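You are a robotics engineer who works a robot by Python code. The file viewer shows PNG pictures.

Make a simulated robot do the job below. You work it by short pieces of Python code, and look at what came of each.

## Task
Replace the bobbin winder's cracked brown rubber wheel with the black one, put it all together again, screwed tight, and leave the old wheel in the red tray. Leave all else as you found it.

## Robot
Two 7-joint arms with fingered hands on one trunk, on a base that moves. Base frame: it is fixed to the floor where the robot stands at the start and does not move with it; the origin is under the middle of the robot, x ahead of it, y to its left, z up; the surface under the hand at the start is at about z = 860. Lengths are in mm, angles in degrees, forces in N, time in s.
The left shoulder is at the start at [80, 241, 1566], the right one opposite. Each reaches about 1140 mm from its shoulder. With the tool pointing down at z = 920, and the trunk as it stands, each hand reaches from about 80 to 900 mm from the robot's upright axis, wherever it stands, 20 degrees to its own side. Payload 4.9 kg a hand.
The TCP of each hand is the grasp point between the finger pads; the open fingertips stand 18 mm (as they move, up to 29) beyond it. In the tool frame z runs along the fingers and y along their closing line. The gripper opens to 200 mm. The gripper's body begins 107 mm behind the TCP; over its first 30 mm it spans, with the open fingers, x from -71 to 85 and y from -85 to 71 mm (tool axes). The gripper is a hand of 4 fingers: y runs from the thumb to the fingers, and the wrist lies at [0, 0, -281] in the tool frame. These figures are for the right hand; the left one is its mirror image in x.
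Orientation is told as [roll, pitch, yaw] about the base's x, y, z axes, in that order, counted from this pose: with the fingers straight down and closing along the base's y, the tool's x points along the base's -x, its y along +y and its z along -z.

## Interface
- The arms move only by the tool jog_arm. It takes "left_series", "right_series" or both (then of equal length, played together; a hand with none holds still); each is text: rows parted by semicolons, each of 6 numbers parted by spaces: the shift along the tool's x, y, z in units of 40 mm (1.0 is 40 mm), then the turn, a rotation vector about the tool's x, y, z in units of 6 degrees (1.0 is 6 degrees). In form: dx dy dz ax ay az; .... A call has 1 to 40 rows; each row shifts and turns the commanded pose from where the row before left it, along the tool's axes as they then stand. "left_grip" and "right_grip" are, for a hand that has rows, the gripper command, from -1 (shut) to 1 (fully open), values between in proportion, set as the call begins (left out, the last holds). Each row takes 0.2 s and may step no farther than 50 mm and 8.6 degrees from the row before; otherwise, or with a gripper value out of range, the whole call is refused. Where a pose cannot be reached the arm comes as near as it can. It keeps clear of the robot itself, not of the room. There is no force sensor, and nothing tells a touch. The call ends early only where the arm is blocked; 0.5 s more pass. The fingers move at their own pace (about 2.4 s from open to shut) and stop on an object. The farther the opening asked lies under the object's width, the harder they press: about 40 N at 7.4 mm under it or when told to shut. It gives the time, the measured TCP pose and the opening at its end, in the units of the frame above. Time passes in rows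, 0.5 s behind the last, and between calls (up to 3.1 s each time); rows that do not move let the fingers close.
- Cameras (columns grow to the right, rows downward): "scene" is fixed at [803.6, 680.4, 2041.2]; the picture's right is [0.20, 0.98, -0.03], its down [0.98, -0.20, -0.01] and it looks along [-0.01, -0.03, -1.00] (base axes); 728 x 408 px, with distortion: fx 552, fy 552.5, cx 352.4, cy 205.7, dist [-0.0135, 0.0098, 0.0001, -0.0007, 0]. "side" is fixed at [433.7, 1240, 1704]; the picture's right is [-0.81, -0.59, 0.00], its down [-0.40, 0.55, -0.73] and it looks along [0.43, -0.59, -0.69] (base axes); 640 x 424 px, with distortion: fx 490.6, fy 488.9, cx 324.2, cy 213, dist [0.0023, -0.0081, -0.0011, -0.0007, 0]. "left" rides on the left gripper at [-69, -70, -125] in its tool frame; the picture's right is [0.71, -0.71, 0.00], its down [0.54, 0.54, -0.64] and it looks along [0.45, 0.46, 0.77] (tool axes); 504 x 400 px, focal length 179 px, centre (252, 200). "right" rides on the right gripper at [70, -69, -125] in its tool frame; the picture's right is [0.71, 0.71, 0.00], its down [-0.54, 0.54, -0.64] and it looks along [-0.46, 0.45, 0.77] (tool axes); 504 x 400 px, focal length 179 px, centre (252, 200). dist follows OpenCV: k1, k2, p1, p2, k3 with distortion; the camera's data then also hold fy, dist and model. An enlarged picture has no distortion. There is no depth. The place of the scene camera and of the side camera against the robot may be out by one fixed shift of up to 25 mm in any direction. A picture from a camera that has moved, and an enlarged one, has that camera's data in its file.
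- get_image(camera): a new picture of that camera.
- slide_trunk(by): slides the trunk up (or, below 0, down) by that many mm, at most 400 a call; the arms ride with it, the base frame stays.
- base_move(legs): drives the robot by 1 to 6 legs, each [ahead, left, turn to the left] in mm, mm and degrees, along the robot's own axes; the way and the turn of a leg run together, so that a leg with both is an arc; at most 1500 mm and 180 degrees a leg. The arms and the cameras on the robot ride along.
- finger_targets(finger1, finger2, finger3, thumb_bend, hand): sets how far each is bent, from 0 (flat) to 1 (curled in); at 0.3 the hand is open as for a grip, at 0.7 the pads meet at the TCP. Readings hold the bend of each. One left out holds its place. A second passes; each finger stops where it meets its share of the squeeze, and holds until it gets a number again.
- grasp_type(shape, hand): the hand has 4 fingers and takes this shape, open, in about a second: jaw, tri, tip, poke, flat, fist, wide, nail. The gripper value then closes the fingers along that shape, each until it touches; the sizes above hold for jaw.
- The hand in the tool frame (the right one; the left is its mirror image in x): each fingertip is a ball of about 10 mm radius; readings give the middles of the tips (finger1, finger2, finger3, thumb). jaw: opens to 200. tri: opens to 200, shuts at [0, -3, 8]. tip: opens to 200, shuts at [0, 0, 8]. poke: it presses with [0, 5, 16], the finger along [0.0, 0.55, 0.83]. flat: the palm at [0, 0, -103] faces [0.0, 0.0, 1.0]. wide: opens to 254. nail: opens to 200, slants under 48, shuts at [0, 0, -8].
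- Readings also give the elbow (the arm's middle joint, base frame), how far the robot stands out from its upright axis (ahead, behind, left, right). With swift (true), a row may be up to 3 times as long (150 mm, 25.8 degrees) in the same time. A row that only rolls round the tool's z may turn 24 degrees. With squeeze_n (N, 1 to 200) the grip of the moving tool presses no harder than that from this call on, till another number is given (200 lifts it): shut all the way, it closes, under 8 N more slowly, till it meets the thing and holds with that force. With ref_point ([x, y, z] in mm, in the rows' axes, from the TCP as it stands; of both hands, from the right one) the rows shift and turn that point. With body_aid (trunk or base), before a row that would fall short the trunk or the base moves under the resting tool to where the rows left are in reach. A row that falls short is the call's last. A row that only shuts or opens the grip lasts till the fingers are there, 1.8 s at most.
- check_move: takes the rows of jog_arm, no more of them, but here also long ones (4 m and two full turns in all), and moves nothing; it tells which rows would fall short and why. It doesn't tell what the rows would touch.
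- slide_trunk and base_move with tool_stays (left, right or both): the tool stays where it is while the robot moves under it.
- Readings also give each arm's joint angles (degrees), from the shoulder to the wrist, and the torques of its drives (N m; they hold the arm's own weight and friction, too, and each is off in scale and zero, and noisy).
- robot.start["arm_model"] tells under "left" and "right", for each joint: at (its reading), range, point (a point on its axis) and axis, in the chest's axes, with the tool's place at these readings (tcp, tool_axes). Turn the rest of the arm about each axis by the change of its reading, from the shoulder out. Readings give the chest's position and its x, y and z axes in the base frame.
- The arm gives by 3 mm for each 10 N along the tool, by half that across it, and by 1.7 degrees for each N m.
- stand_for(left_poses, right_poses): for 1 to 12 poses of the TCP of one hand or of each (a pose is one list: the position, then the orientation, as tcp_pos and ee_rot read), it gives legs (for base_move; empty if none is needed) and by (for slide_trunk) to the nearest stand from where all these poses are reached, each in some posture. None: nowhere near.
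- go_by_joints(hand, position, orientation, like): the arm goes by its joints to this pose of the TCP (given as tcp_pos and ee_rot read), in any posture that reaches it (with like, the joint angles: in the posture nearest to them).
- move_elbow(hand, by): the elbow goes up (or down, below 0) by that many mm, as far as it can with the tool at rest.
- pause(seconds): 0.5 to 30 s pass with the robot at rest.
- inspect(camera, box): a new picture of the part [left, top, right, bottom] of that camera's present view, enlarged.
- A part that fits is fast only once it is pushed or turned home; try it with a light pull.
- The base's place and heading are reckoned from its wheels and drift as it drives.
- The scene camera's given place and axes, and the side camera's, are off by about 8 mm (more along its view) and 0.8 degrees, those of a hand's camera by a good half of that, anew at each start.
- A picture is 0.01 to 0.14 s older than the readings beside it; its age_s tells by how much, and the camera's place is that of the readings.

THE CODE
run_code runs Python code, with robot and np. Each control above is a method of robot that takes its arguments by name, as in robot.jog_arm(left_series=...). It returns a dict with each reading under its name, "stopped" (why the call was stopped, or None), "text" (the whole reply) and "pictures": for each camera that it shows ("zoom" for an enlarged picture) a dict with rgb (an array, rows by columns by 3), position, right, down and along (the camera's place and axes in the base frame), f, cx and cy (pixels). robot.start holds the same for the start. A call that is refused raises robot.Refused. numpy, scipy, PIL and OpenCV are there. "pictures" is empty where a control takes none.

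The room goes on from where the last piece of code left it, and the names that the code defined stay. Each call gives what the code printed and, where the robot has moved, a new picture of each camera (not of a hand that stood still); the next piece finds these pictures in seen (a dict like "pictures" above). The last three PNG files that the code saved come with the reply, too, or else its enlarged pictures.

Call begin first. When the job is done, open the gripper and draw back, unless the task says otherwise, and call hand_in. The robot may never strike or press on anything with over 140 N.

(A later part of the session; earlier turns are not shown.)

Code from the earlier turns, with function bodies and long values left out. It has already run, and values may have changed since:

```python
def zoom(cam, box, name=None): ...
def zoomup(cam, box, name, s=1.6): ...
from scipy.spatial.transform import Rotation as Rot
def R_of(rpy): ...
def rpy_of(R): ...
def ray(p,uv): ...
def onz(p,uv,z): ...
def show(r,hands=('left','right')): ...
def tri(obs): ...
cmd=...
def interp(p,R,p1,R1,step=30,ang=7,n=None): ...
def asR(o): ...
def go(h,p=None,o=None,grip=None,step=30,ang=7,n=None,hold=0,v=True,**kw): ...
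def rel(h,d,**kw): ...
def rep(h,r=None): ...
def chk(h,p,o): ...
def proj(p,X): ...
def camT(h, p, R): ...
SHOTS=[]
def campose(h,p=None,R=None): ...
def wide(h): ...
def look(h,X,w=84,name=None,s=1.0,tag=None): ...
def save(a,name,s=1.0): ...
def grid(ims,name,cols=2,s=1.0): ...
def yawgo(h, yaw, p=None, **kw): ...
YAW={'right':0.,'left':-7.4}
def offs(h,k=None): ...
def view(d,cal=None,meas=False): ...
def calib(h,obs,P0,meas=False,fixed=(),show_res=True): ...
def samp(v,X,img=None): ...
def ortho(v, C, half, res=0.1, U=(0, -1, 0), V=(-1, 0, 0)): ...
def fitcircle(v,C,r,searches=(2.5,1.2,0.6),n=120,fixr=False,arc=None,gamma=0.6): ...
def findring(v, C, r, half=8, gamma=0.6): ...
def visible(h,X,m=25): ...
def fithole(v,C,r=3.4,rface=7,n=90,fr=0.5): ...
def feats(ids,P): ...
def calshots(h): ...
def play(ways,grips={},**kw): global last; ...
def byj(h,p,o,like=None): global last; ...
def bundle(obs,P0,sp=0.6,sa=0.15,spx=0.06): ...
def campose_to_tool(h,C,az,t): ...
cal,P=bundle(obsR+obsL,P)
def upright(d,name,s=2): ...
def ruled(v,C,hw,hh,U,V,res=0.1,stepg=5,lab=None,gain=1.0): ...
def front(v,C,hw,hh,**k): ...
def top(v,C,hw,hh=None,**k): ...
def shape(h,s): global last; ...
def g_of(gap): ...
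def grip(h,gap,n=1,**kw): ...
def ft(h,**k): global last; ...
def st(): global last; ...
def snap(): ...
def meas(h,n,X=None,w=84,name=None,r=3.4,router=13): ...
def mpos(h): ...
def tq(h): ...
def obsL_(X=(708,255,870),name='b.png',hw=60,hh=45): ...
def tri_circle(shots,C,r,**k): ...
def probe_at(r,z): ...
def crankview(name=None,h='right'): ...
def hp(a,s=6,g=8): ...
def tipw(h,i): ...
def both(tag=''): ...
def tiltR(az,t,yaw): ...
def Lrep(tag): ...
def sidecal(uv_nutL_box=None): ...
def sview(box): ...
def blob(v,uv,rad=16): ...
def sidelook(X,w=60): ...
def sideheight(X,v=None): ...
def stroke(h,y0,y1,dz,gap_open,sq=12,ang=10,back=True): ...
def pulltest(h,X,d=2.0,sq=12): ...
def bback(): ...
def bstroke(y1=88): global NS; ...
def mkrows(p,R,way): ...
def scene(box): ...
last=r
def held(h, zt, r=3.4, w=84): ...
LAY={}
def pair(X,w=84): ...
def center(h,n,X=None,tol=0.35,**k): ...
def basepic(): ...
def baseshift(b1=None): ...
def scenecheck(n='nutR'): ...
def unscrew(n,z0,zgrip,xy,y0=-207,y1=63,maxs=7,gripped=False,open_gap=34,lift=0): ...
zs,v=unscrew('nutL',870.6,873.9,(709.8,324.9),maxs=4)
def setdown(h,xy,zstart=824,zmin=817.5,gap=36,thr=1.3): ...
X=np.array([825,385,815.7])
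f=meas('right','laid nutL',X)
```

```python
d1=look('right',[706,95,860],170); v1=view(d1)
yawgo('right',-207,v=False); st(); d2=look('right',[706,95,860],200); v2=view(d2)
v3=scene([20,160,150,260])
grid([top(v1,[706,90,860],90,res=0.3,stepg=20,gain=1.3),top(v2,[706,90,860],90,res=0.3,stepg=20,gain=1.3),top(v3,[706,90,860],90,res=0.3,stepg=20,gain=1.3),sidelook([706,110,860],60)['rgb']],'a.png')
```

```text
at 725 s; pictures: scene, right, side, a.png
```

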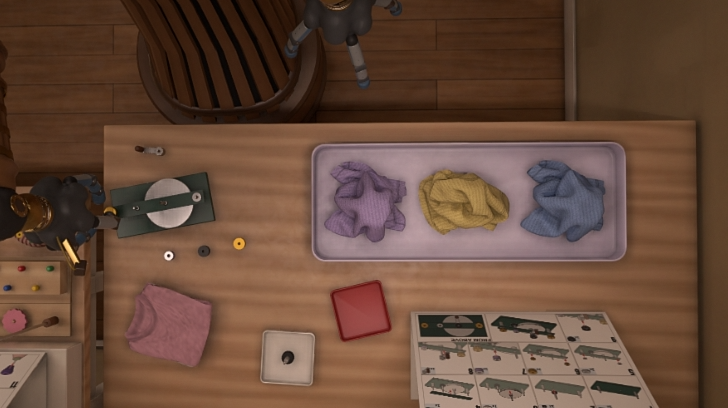

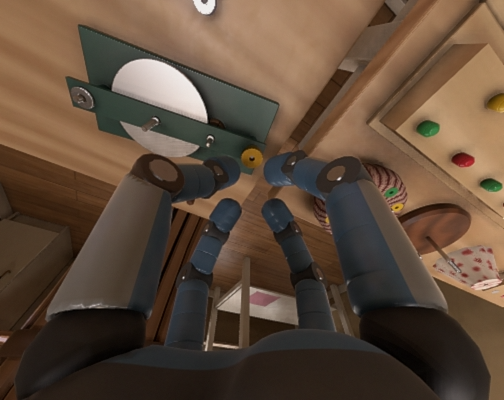

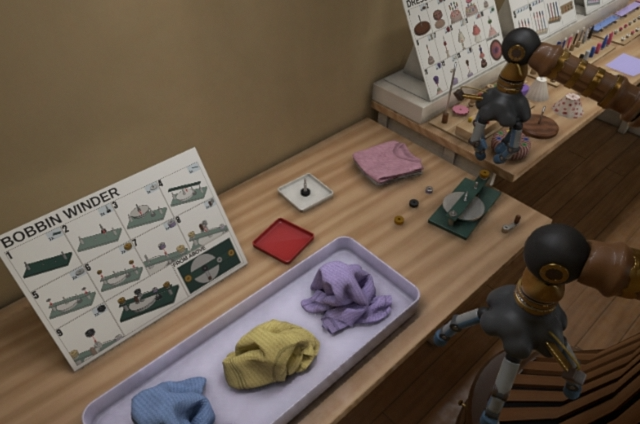

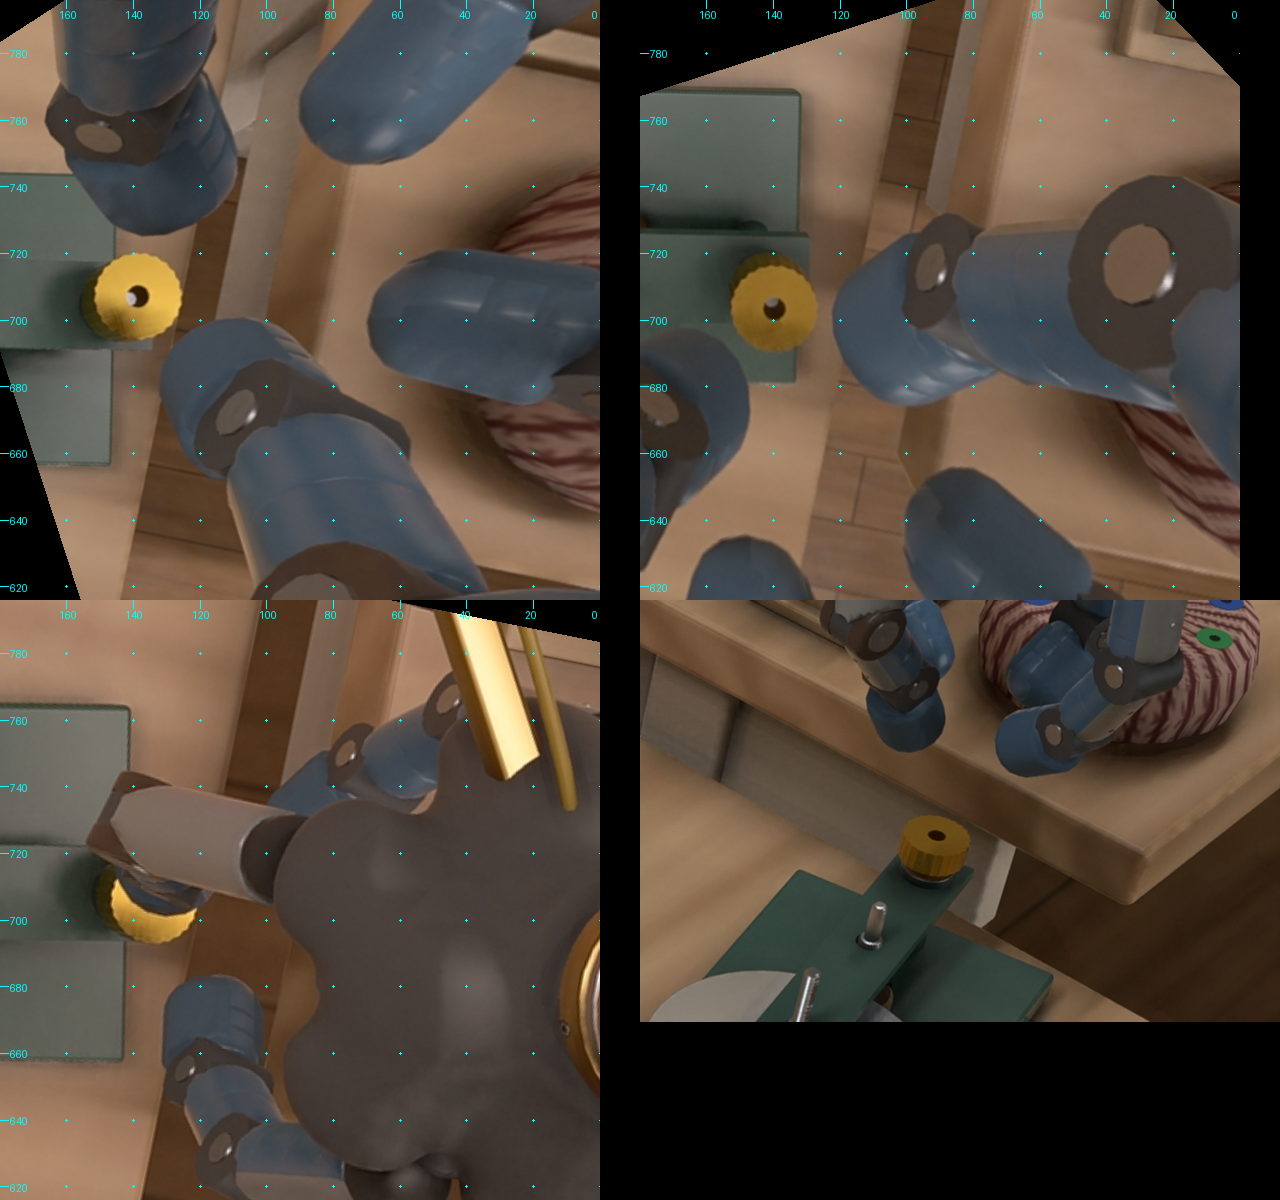

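```python
go('right',[706.3,141.6,885],step=12,v=False); grip('right',34,1); go('right',[706.3,141.6,872.0],step=4); st()
f=center('right','nutR'); st(); XY_R=cmd['right'][0][:2].copy(); print(XY_R)
print('z',sideheight(P['nutR']))
grip('right',16,3,squeeze_n=22); rel('right',[0,0,-1.2]); print(last['right_fingertips'],tq('right'))
for y in (-200,-192,-180):
    yawgo('right',y,ang=3,v=False); print(tq('right'),last['right_fingertips'])
v=scene([95,155,225,255]); print(fitcircle(v,[709.5,324.5,853],10,searches=(3,1.5,0.8)))
save(sidelook([706.5,141,870])['rgb'],'a.png',1.5)
```

```text
r gap 34.6 [0.63, 0.63, 0.63, 0.63] [[26.3, -0.3, 8.1], [-1.0, 27.8, 8.3], [-26.7, 0.2, 8.1], [-0.1, -27.1, 7.7]]
r cmd [706.3 141.6 872. ] [  0.   0. 153.] err [ 0.9 -1.3  2.5] [0.3 0.1 0.4] gap 34.1 J [-21.1, -1.0, 6.6, 96.4, 0.4, -95.4, 123.8]
nutR seen-known [2.52 1.16] r 3.27 mad 0.02
axis-part [-2.75 -0.55]
[709.06 142.18]
z [705.41 140.74 869.32]
r gap 22.1 [0.68, 0.66, 0.67, 0.66] [[17.9, -1.3, 7.4], [0.4, 18.6, 8.0], [-19.9, -0.2, 6.8], [-0.1, -17.1, 5.3]]
r cmd [709.1 142.2 870.8] [  0.   0. 153.] err [-0.6 -0.7  3.7] [0.1 0.2 0.5] gap 22.1 J [-21.2, -0.7, 6.6, 95.9, 0.2, -95.3, 123.7]
[[17.9, -1.3, 7.4], [0.4, 18.6, 8.0], [-19.9, -0.2, 6.8], [-0.1, -17.1, 5.3]] [-0.54, 14.63, -0.07, 16.49, 0.41, 1.16, 0.33]
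[-1.34, 14.2, -0.72, 17.37, 0.24, 1.04, 0.3] [[17.7, 2.0, 5.9], [-2.8, 18.5, 7.1], [-20.3, -1.6, 6.9], [-0.1, -17.1, 5.3]]
[-1.23, 15.01, -0.39, 17.04, 0.26, 1.16, 0.19] [[16.1, 0.8, 6.1], [-3.0, 19.1, 7.5], [-19.7, -2.7, 7.1], [-0.1, -17.1, 5.3]]
[-1.29, 15.11, -0.65, 17.24, 0.33, 1.1, 0.18] [[16.9, 0.6, 6.5], [-0.6, 19.2, 6.7], [-20.2, -1.3, 7.2], [-0.1, -17.1, 5.3]]
{'C': array([709.6 , 324.58, 853.  ]), 'r': np.float64(9.973058330363399), 'uv': array([514.11, 172.05]), 'mad': 0.07530578800208154, 'n': 120}
at 735 s; pictures: scene, right, side, a.png
```

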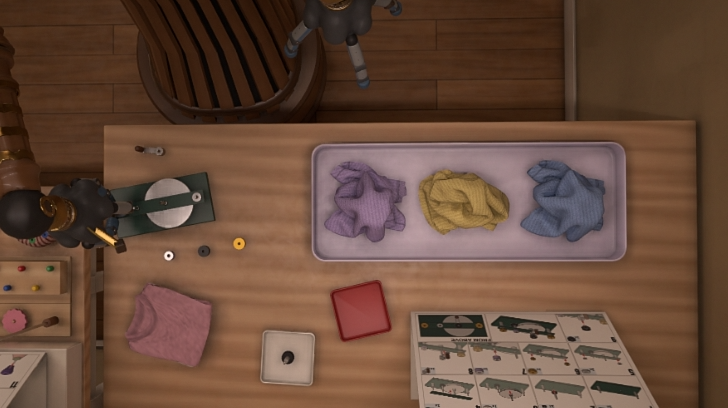

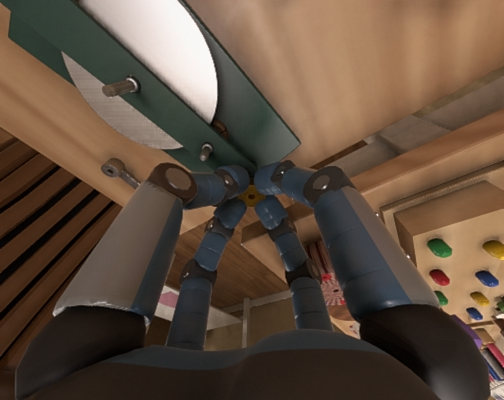

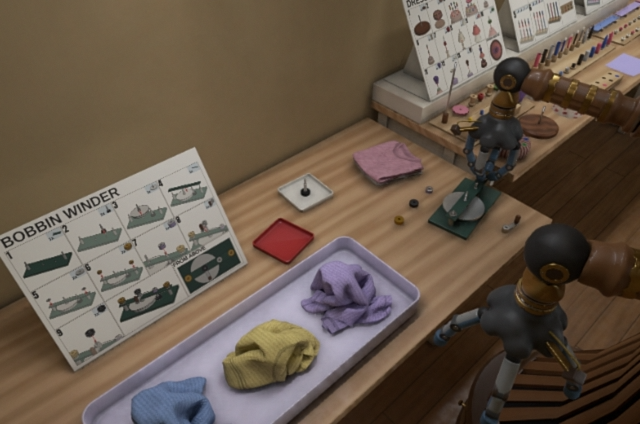

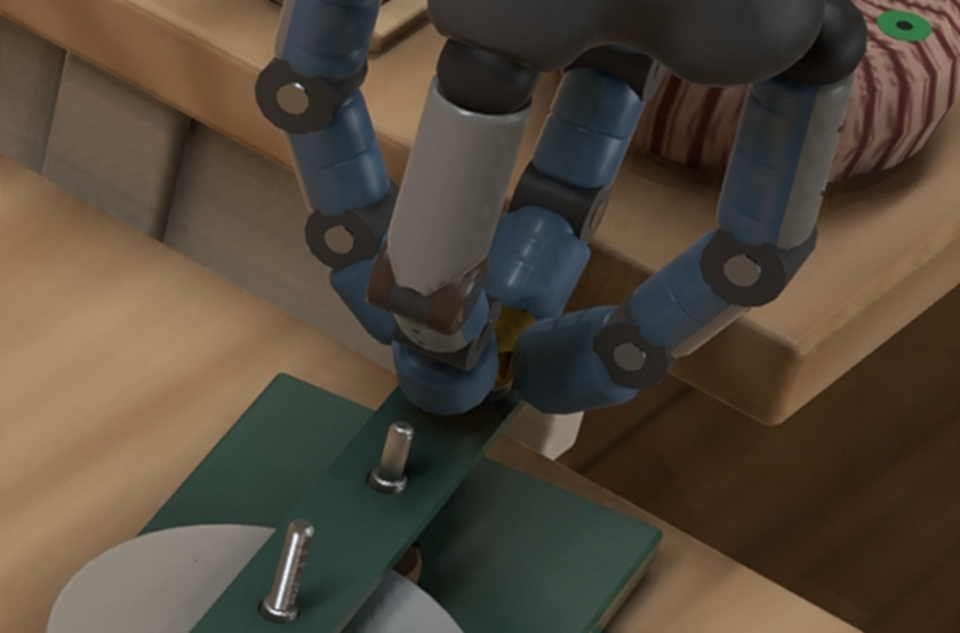

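```python
yawgo('right',-207+90,ang=6,v=False)
grip('right',34,2); rel('right',[0,0,10],step=5)
def resync(h,n=4,amp=3):
    es=[];As=[]
    for i in range(n):
        rel(h,[0,0,amp if i%2==0 else -amp],v=False)
        es.append(mpos(h)-cmd[h][0]); As.append(Rot.from_matrix(R_of(last[h+'_ee_rot'])@cmd[h][1].T).as_rotvec())
    e=np.mean(es,0); print('resync',e.round(2),np.std(es,0).round(2),'rot',np.degrees(np.mean(As,0)).round(2)); cmd[h][0]=cmd[h][0]+e; return e
resync('right',6)
for y in (-117,-207):
    yawgo('right',y,v=False); go('right',[706.5,141.0,882],v=False); st(); meas('right','nutR',P['nutR']+[0,0,0.3]); rep('right')
```

```text
r gap 33.7 [0.63, 0.64, 0.64, 0.63] [[26.4, 0.1, 7.4], [-0.1, 25.9, 7.8], [-26.0, 0.3, 8.0], [-0.4, -26.8, 7.9]]
r cmd [709.1 142.2 880.8] [   0.    0. -117.] err [-0.6  0.7  3.4] [ 0.   0.2 -0.2] gap 33.9 J [-20.7, -0.6, 6.0, 97.2, 0.1, -96.7, 34.4]
resync [ 0.19 -0.2   1.98] [0.52 0.63 0.47] rot [ 0.01  0.24 -0.13]
nutR seen-known [-0.2   0.29] r 3.36 mad 0.02
r cmd [706.5 141.  882. ] [   0.    0. -117.] err [ 0.3 -0.2  0.4] [ 0.   0.2 -0.3] gap 33.9 J [-20.6, -0.9, 6.0, 97.2, 0.1, -96.5, 34.3]
nutR seen-known [0.48 0.85] r 3.33 mad 0.02
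r cmd [706.5 141.  882. ] [  0.   0. 153.] err [ 0.5 -1.9  0. ] [-0.4 -0.   0.2] gap 33.9 J [-18.9, -1.1, 4.2, 97.4, -0.2, -96.3, 124.0]
at 747 s; pictures: scene, right, side, 905_zoom.png, 909_zoom.png
```

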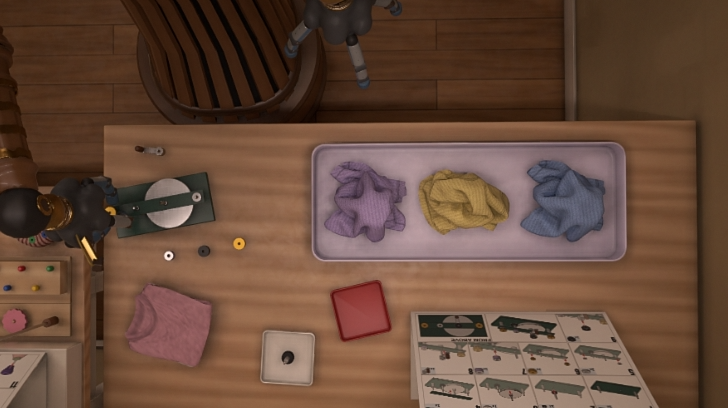

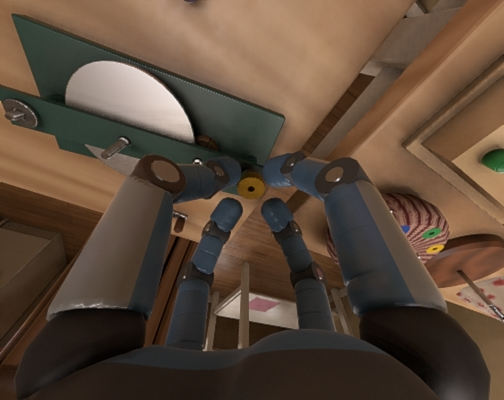

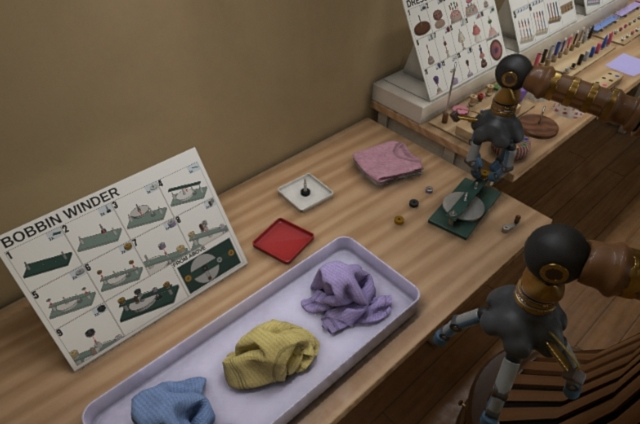

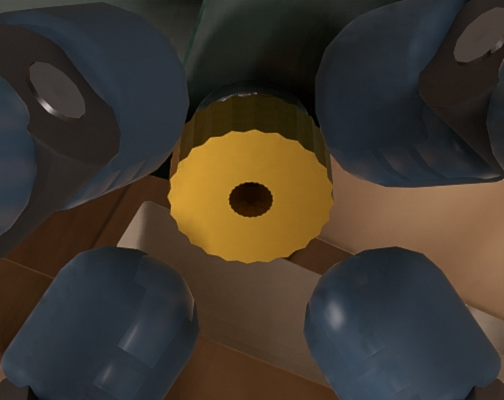

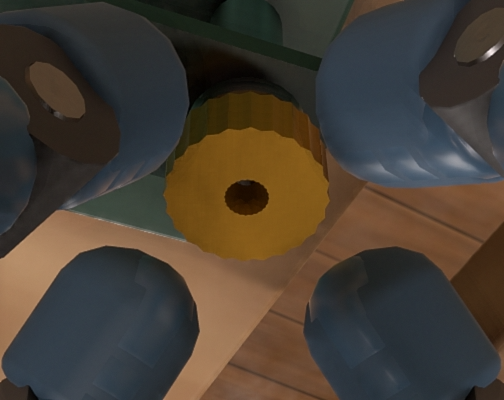

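```python
z0=sideheight(P['nutR']+[0,0,1])[2]; print(z0)
zs,v=unscrew('nutR',z0,871.9,(706.7,141.5),maxs=7,lift=7); save(v['rgb'],'a.png',1.5)
```

```text
869.5163613352156
0 turns 0.75 held z 870.25 err [-0.8 -1.8 -0.2] gap 21.5 [-2.44, 16.21, -2.05, 22.23, 1.18, 0.36, 0.27]
   free z 870.25
1 turns 1.50 held z 870.97 err [-0.5 -1.7 -1.2] gap 24.1 [-2.08, 14.16, -1.59, 18.99, 0.86, 0.08, 0.23]
   free z 871.00
2 turns 2.25 held z 871.72 err [-0.6 -0.6  0.2] gap 19.8 [-1.71, 13.48, -1.47, 17.42, 0.73, -0.22, 0.29]
   free z 871.74
3 turns 3.00 held z 872.46 err [-0.1 -1.4 -0.3] gap 22.8 [-1.3, 14.0, -0.78, 18.21, 0.5, 0.54, 0.27]
   free z 872.48
4 turns 3.75 held z 873.22 err [-0.  -0.2 -0.2] gap 22.7 [-1.18, 13.63, -1.0, 17.37, 0.68, -0.29, 0.27]
   free z 873.23
5 turns 4.50 held z 875.39 err [ 0.4 -0.6  1.3] gap 24.2 [-0.28, 12.67, -0.13, 15.57, 0.06, -0.02, 0.29]
FREE?
at 842 s; pictures: scene, right, side, a.png
```

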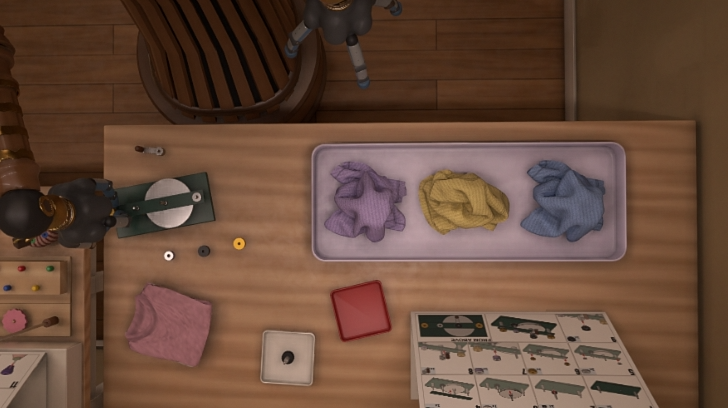

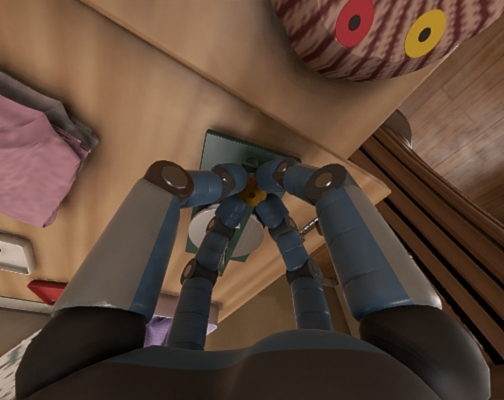

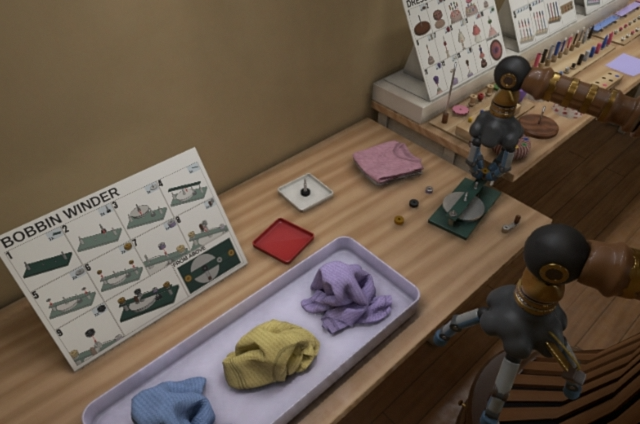

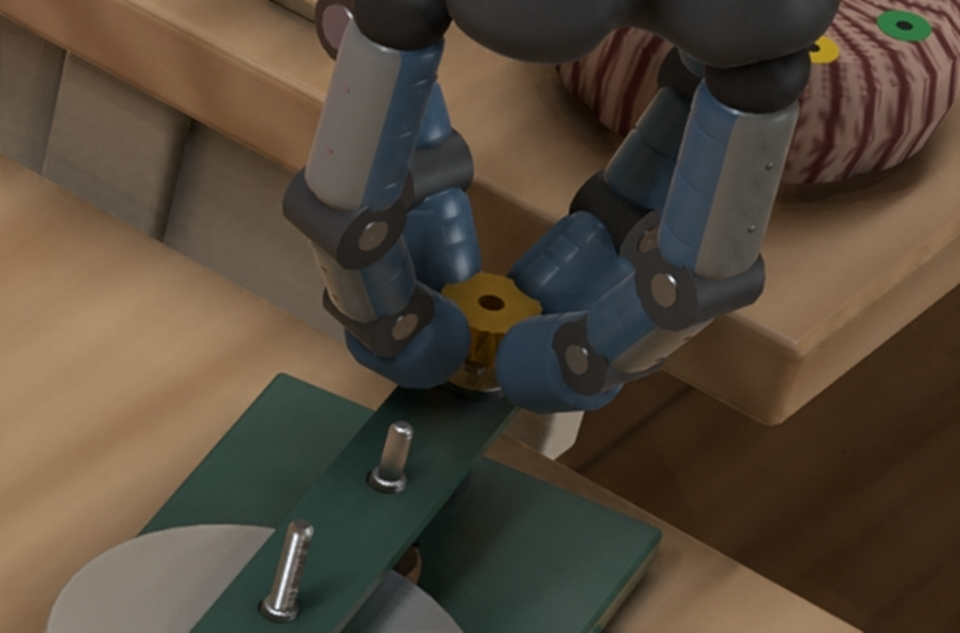

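```python
rel('right',[0,0,14],step=2); print(last['right_fingertips']); rel('right',[0,0,40],step=10,v=False)
yawgo('right',0,[770,450,925],step=20)
setdown('right',(770,450))
X=np.array([770,450,815.7]); f=meas('right','laid nutR',X); LAY['nutR']=f['C']; save(top(view(SHOTS[-1]),X,20,res=0.1,gain=1.5),'a.png')
rel('right',[0,0,90],v=False); grip('right',150,3)
ims=[]; WS=[]
for y,p in ((-45,[720,324,925]),(-225,[700,324,925]),(-225,[700,170,945]),(-45,[720,170,945])):
    yawgo('right',y,p,v=False); st()
    X=np.array([709.5,324.5,853]) if p[1]>200 else np.array([706.5,141,853])
    d=look('right',X,84); WS.append(d); ims.append(top(view(d),X,20,res=0.08,gain=1.4))
grid(ims,'b.png')
```

```text
r cmd [706.7 141.5 891. ] [ 0.  0. 63.] err [0.8 1.1 0.7] [-0.3  0.1 -0.2] gap 24.3 J [-9.7, -0.8, -5.1, 98.6, -0.2, -98.0, -145.6]
[[19.8, -0.1, 6.9], [-0.1, 19.0, 7.0], [-18.8, -1.3, 7.3], [0.0, -20.4, 7.0]]
r cmd [770. 450. 925.] [0. 0. 0.] err [ 0.6 -0.9  1.5] [0.1 0.1 0.2] gap 24.6 J [-35.5, 22.7, -10.8, 73.4, 4.4, -95.5, -51.7]
  z 823.0 meas 822.5 dq2,dq4 [0.9 0.8]
  z 822.0 meas 822.7 dq2,dq4 [0.2 0.5]
  z 821.0 meas 822.7 dq2,dq4 [0.4 0.8]
  z 820.0 meas 822.8 dq2,dq4 [0.4 0.4]
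  z 819.0 meas 819.2 dq2,dq4 [0.6 0.9]
r gap 36.0 [0.63, 0.63, 0.63, 0.63] [[28.4, 0.0, 8.6], [0.0, 26.5, 8.2], [-25.9, 0.5, 8.0], [-0.6, -27.0, 7.8]]
laid nutR seen-known [-0.02 -0.86] r 3.32 mad 0.02
r gap 145.9 [0.4, 0.4, 0.4, 0.41] [[84.7, -0.4, 8.3], [0.3, 84.5, 8.0], [-84.4, 0.1, 8.1], [-0.4, -85.4, 7.7]]
at 879 s; pictures: scene, right, side, a.png, b.png
```

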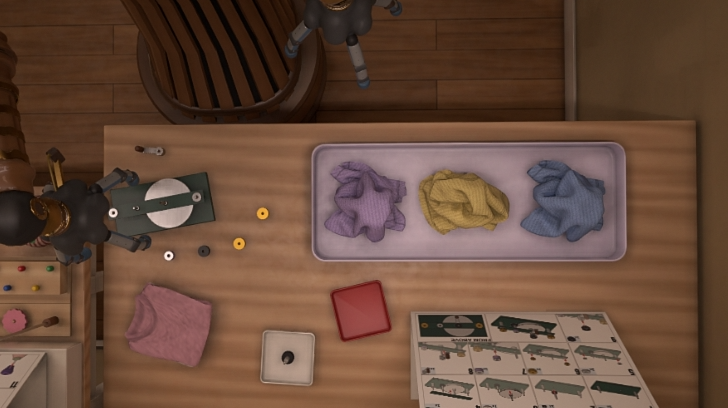

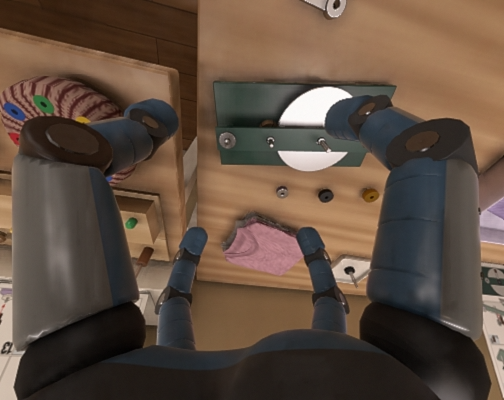

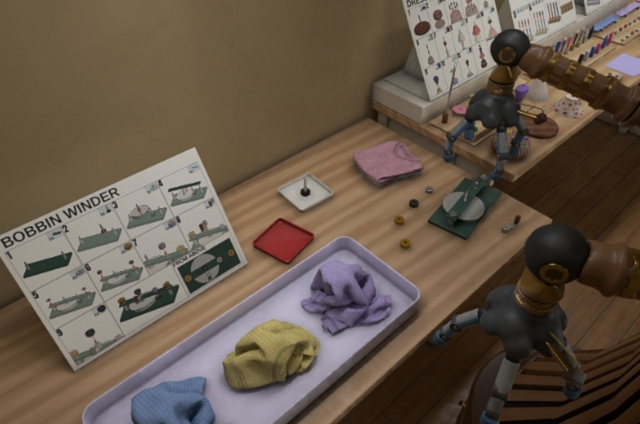

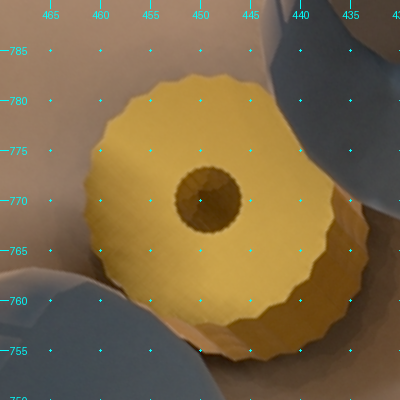

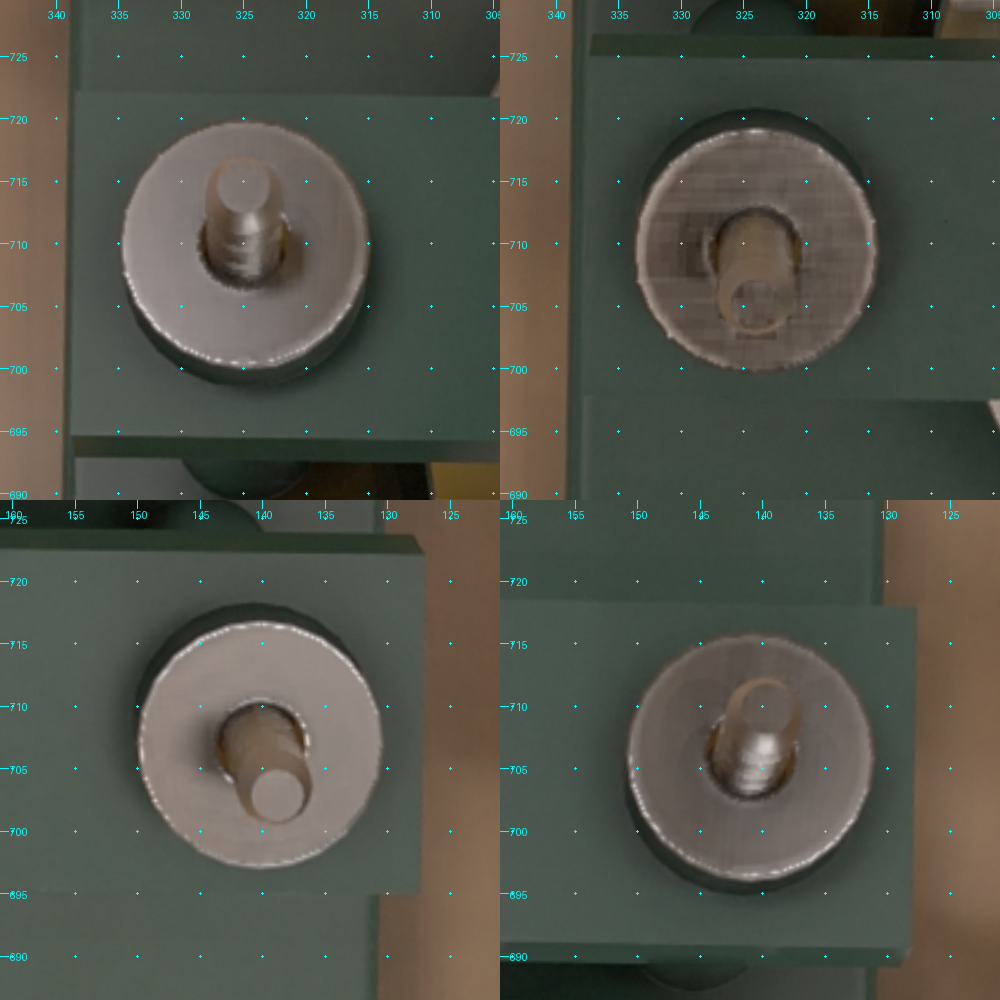

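```python
grip('right',62,3); yawgo('right',44.1,[708.0,233.0,925]); resync('right',4)
go('right',[708.0,233.0,880],step=12,v=False); go('right',[708.0,233.0,855.0],step=4); st()
def washers(h,z=853,dxy=(0,0),name=None,w=84):
    out=[];ims=[]
    for X in (np.array([706.5+dxy[0],141+dxy[1],z]),np.array([709.5+dxy[0],324.5+dxy[1],z])):
        d=look(h,X,w); v=view(d); f=fitcircle(v,X,9.8,searches=(2.5,1.2,0.5)); out.append(f and (f['C'].round(2),round(f['r'],2),round(f['mad'],2))); ims.append(top(v,X,20,res=0.08,gain=1.4))
    print(out); return ims
ims=washers('right'); ims.append(sidelook([708,233,850],50)['rgb']); ims.append(look('right',[708,233,850],130)['rgb']); grid(ims,'a.png')
```

```text
r gap 62.0 [0.58, 0.58, 0.58, 0.58] [[41.0, -0.3, 7.7], [0.6, 40.4, 8.3], [-40.7, 0.0, 8.2], [-0.3, -40.7, 7.8]]
r cmd [708. 233. 925.] [ 0.   0.  44.1] err [-0.5  0.7  0.1] [-0.2  0.1  0. ] gap 61.9 J [-27.6, 2.2, 1.8, 100.0, -0.2, -102.3, -115.8]
resync [ 0.19 -0.41  1.14] [0.78 0.55 0.66] rot [-0.19  0.09 -0.17]
r cmd [708. 233. 855.] [ 0.   0.  44.1] err [ 0.2 -0.1 -1.6] [-0.3  0.1 -0.2] gap 61.9 J [-27.1, 2.0, 1.4, 90.3, -0.2, -92.4, -115.7]
[(array([706.31, 140.81, 853.  ]), np.float64(9.69), 0.04), (array([708.51, 325.83, 853.  ]), np.float64(10.09), 0.07)]
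at 890 s; pictures: scene, right, side, a.png
```

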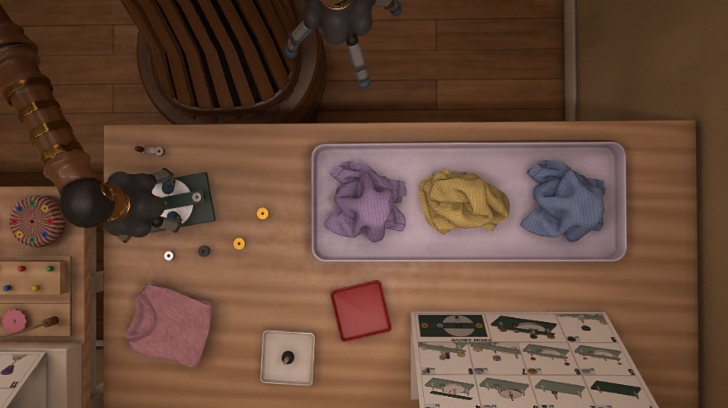

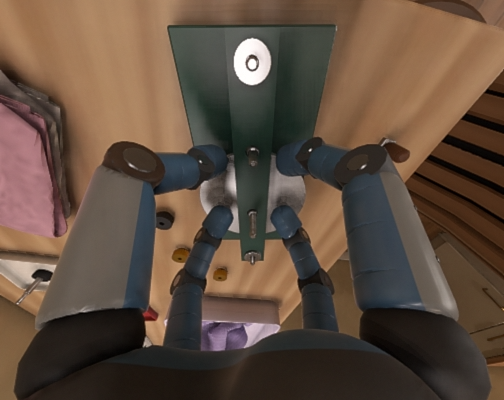

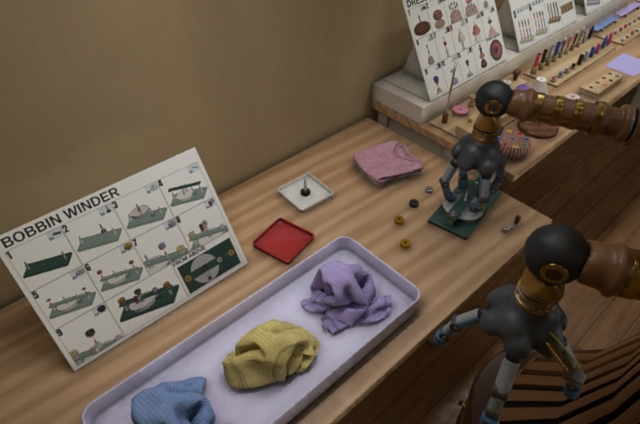

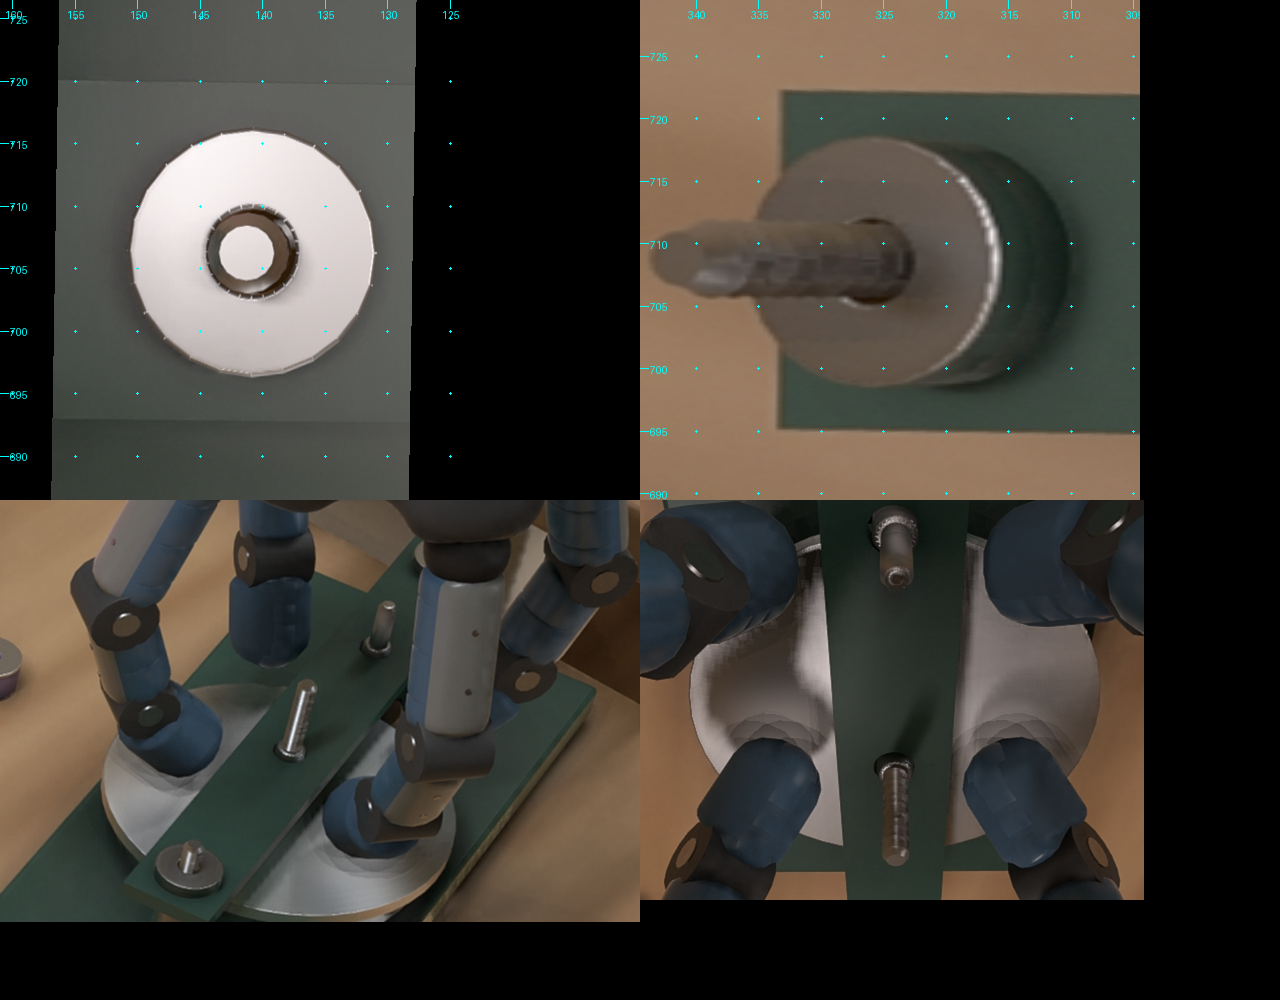

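```python
yawgo('right',44.35,[707.5,233.0,855.7]); st(); washers('right')
grip('right',30,4,squeeze_n=12); st(); rep('right'); print(last['right_fingertips'],tq('right')); a=washers('right')
rel('right',[0,0,3],step=1); print(last['right_fingertips'],tq('right')); b=washers('right',856)
grid(a+b,'a.png'); save(sidelook([708,233,850],60)['rgb'],'b.png',1.5)
```

```text
r cmd [707.5 233.  855.7] [ 0.   0.  44.4] err [-0.3  0.9 -0.9] [-0.4  0.1  0.1] gap 61.9 J [-27.2, 1.9, 1.4, 90.6, -0.2, -92.5, -116.1]
[(array([706.56, 140.84, 853.  ]), np.float64(9.71), 0.04), (array([709.61, 326.5 , 853.  ]), np.float64(10.12), 0.07)]
r gap 45.8 [0.63, 0.64, 0.64, 0.61] [[28.0, 1.6, 6.8], [1.9, 28.1, 5.4], [-28.8, -1.5, 5.8], [0.3, -28.6, 6.7]]
r cmd [707.5 233.  855.7] [ 0.   0.  44.4] err [-0.9  0.4 -2.1] [-0.3  0.1  0. ] gap 45.9 J [-27.2, 1.9, 1.4, 90.5, -0.2, -92.5, -116.1]
[[27.6, 0.9, 6.0], [1.9, 28.1, 5.4], [-28.8, -1.5, 5.8], [0.3, -28.6, 6.7]] [-0.86, 14.35, -0.43, 16.62, 0.12, -0.1, 0.27]
[(array([706.09, 141.46, 853.  ]), np.float64(9.83), 0.03), (array([709.13, 324.92, 853.  ]), np.float64(9.63), 0.13)]
r cmd [707.5 233.  858.7] [ 0.   0.  44.4] err [ 0.2  0.2 -0.3] [-0.2  0.1  0. ] gap 46.8 J [-27.1, 1.9, 1.3, 90.9, -0.2, -93.0, -116.1]
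[[28.5, 1.5, 6.7], [1.9, 28.1, 5.4], [-28.0, -0.9, 5.7], [0.1, -29.0, 5.8]] [-0.91, 14.43, -0.25, 16.7, 0.11, -0.02, 0.25]
[(array([706.25, 141.38, 856.  ]), np.float64(9.93), 0.03), (array([708.68, 322.39, 856.  ]), np.float64(8.93), 0.16)]
at 894 s; pictures: scene, right, side, a.png, b.png
```

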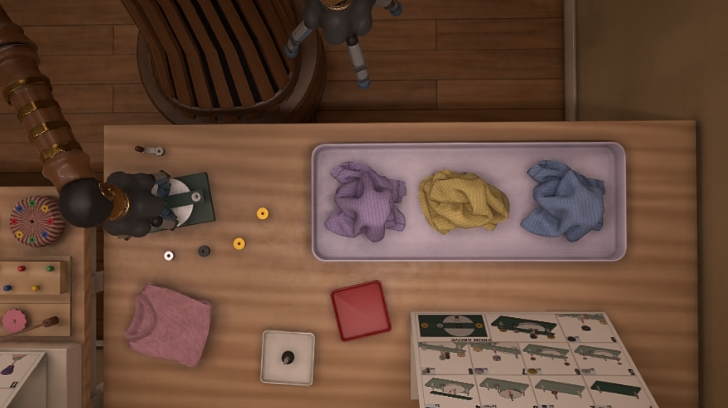

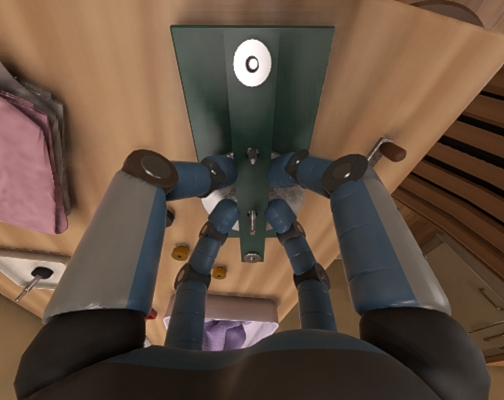

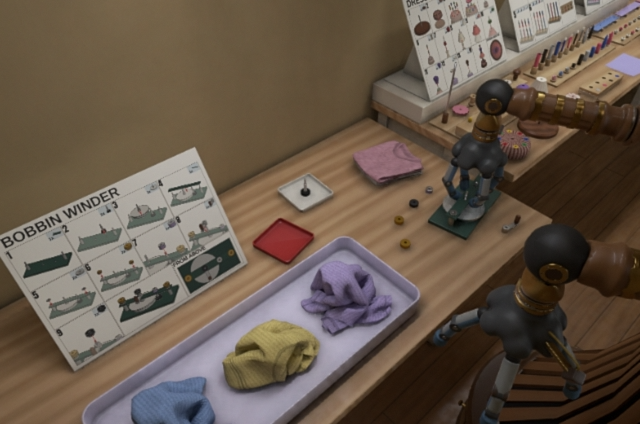

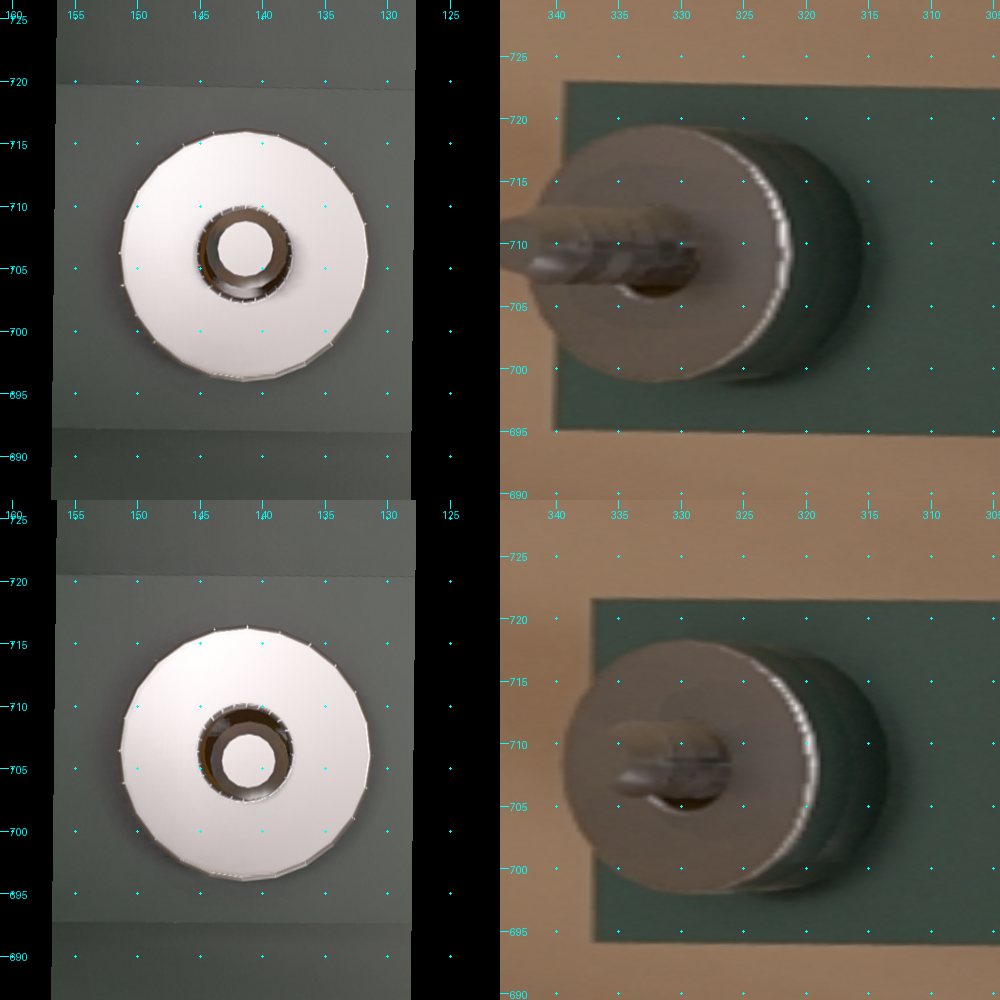

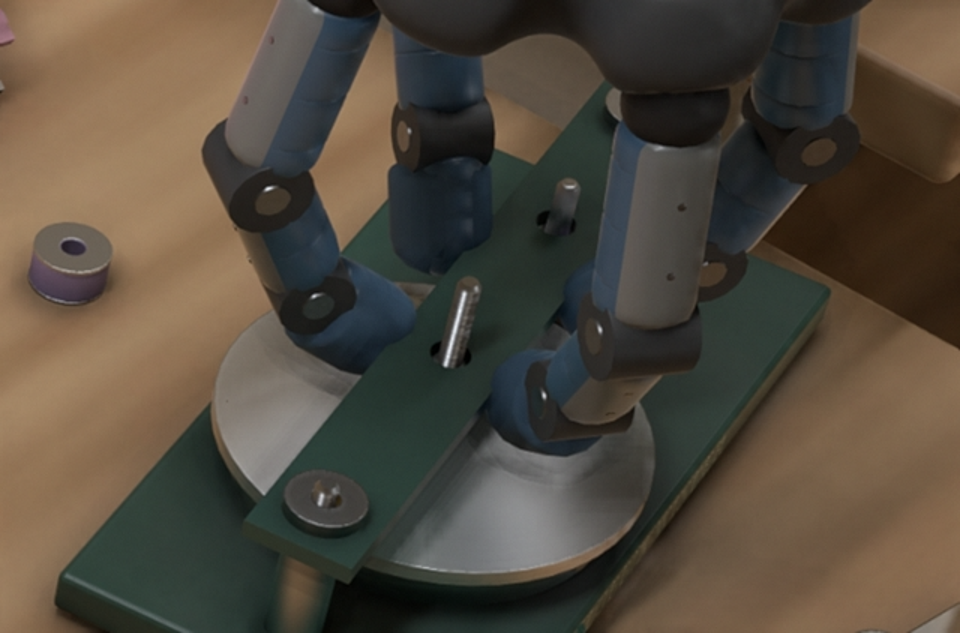

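```python
def wpic(h='right',dz=None):
    p=cmd[h][0]; z=p[2]-0.3 if dz is None else p[2]+dz; R=cmd[h][1]@R_of([0,0,44.35]).T; out=[];ims=[]
    for dX,r in ((np.array([-1.0,-91.8,0]),9.8),(np.array([1.5,92,0]),9.8)):
        X=p+R@dX; X[2]=z; d=look(h,X,84); v=view(d); C=findring(v,X,9.8,half=7); f=fitcircle(v,C,9.8,searches=(1.2,0.6))
        out.append(f and ((R.T@(f['C']-p))[:2].round(2).tolist(),round(float(f['r']),2))); ims.append(top(v,X,20,res=0.1,gain=1.4))
    print('washers rel hand',out); return ims
ims=wpic()
rel('right',[0,0,13],step=1); print(tq('right'),last['right_fingertips']); ims+=wpic()
rel('right',[0,0,20],step=1.5); print(tq('right'),last['right_fingertips']); ims+=wpic()
robot.pause(seconds=5); st(); print(last['right_fingertips']); ims+=wpic()
grid([ims[i] for i in (0,2,4,6,1,3,5,7)],'a.png',4,0.8); save(sidelook([708,233,860],70)['rgb'],'b.png',1.5)
```

```text
washers rel hand [([-1.25, -91.73], 9.74), ([0.57, 92.52], 10.01)]
r cmd [707.5 233.  871.7] [ 0.   0.  44.4] err [ 0.7  0.8 -0.9] [-0.2  0.1  0. ] gap 46.1 J [-27.0, 1.9, 1.3, 92.8, -0.2, -94.8, -116.2]
[-0.7, 14.8, 0.23, 16.54, 0.08, -0.06, 0.25] [[28.5, 1.5, 6.7], [1.3, 28.3, 5.2], [-28.0, -0.9, 5.7], [0.1, -29.0, 5.8]]
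washers rel hand [([-1.44, -91.46], 9.77), ([1.62, 91.39], 9.87)]
r cmd [707.5 233.  891.7] [ 0.   0.  44.4] err [ 0.3  0.  -1.3] [-0.3  0.1  0. ] gap 46.1 J [-27.0, 1.8, 1.1, 95.6, -0.2, -97.6, -116.1]
[-0.46, 14.45, 0.05, 16.26, 0.05, 0.16, 0.22] [[28.5, 1.5, 6.7], [1.3, 28.3, 5.2], [-28.9, -1.1, 5.8], [0.1, -29.0, 5.8]]
washers rel hand [([-1.61, -91.45], 9.74), ([2.02, 92.31], 9.96)]
[[28.5, 1.5, 6.7], [1.3, 28.3, 5.2], [-28.9, -1.1, 5.8], [0.1, -29.0, 5.8]]
washers rel hand [([-1.43, -91.41], 9.74), ([1.67, 92.29], 9.95)]
at 906 s; pictures: scene, right, side, a.png, b.png
```

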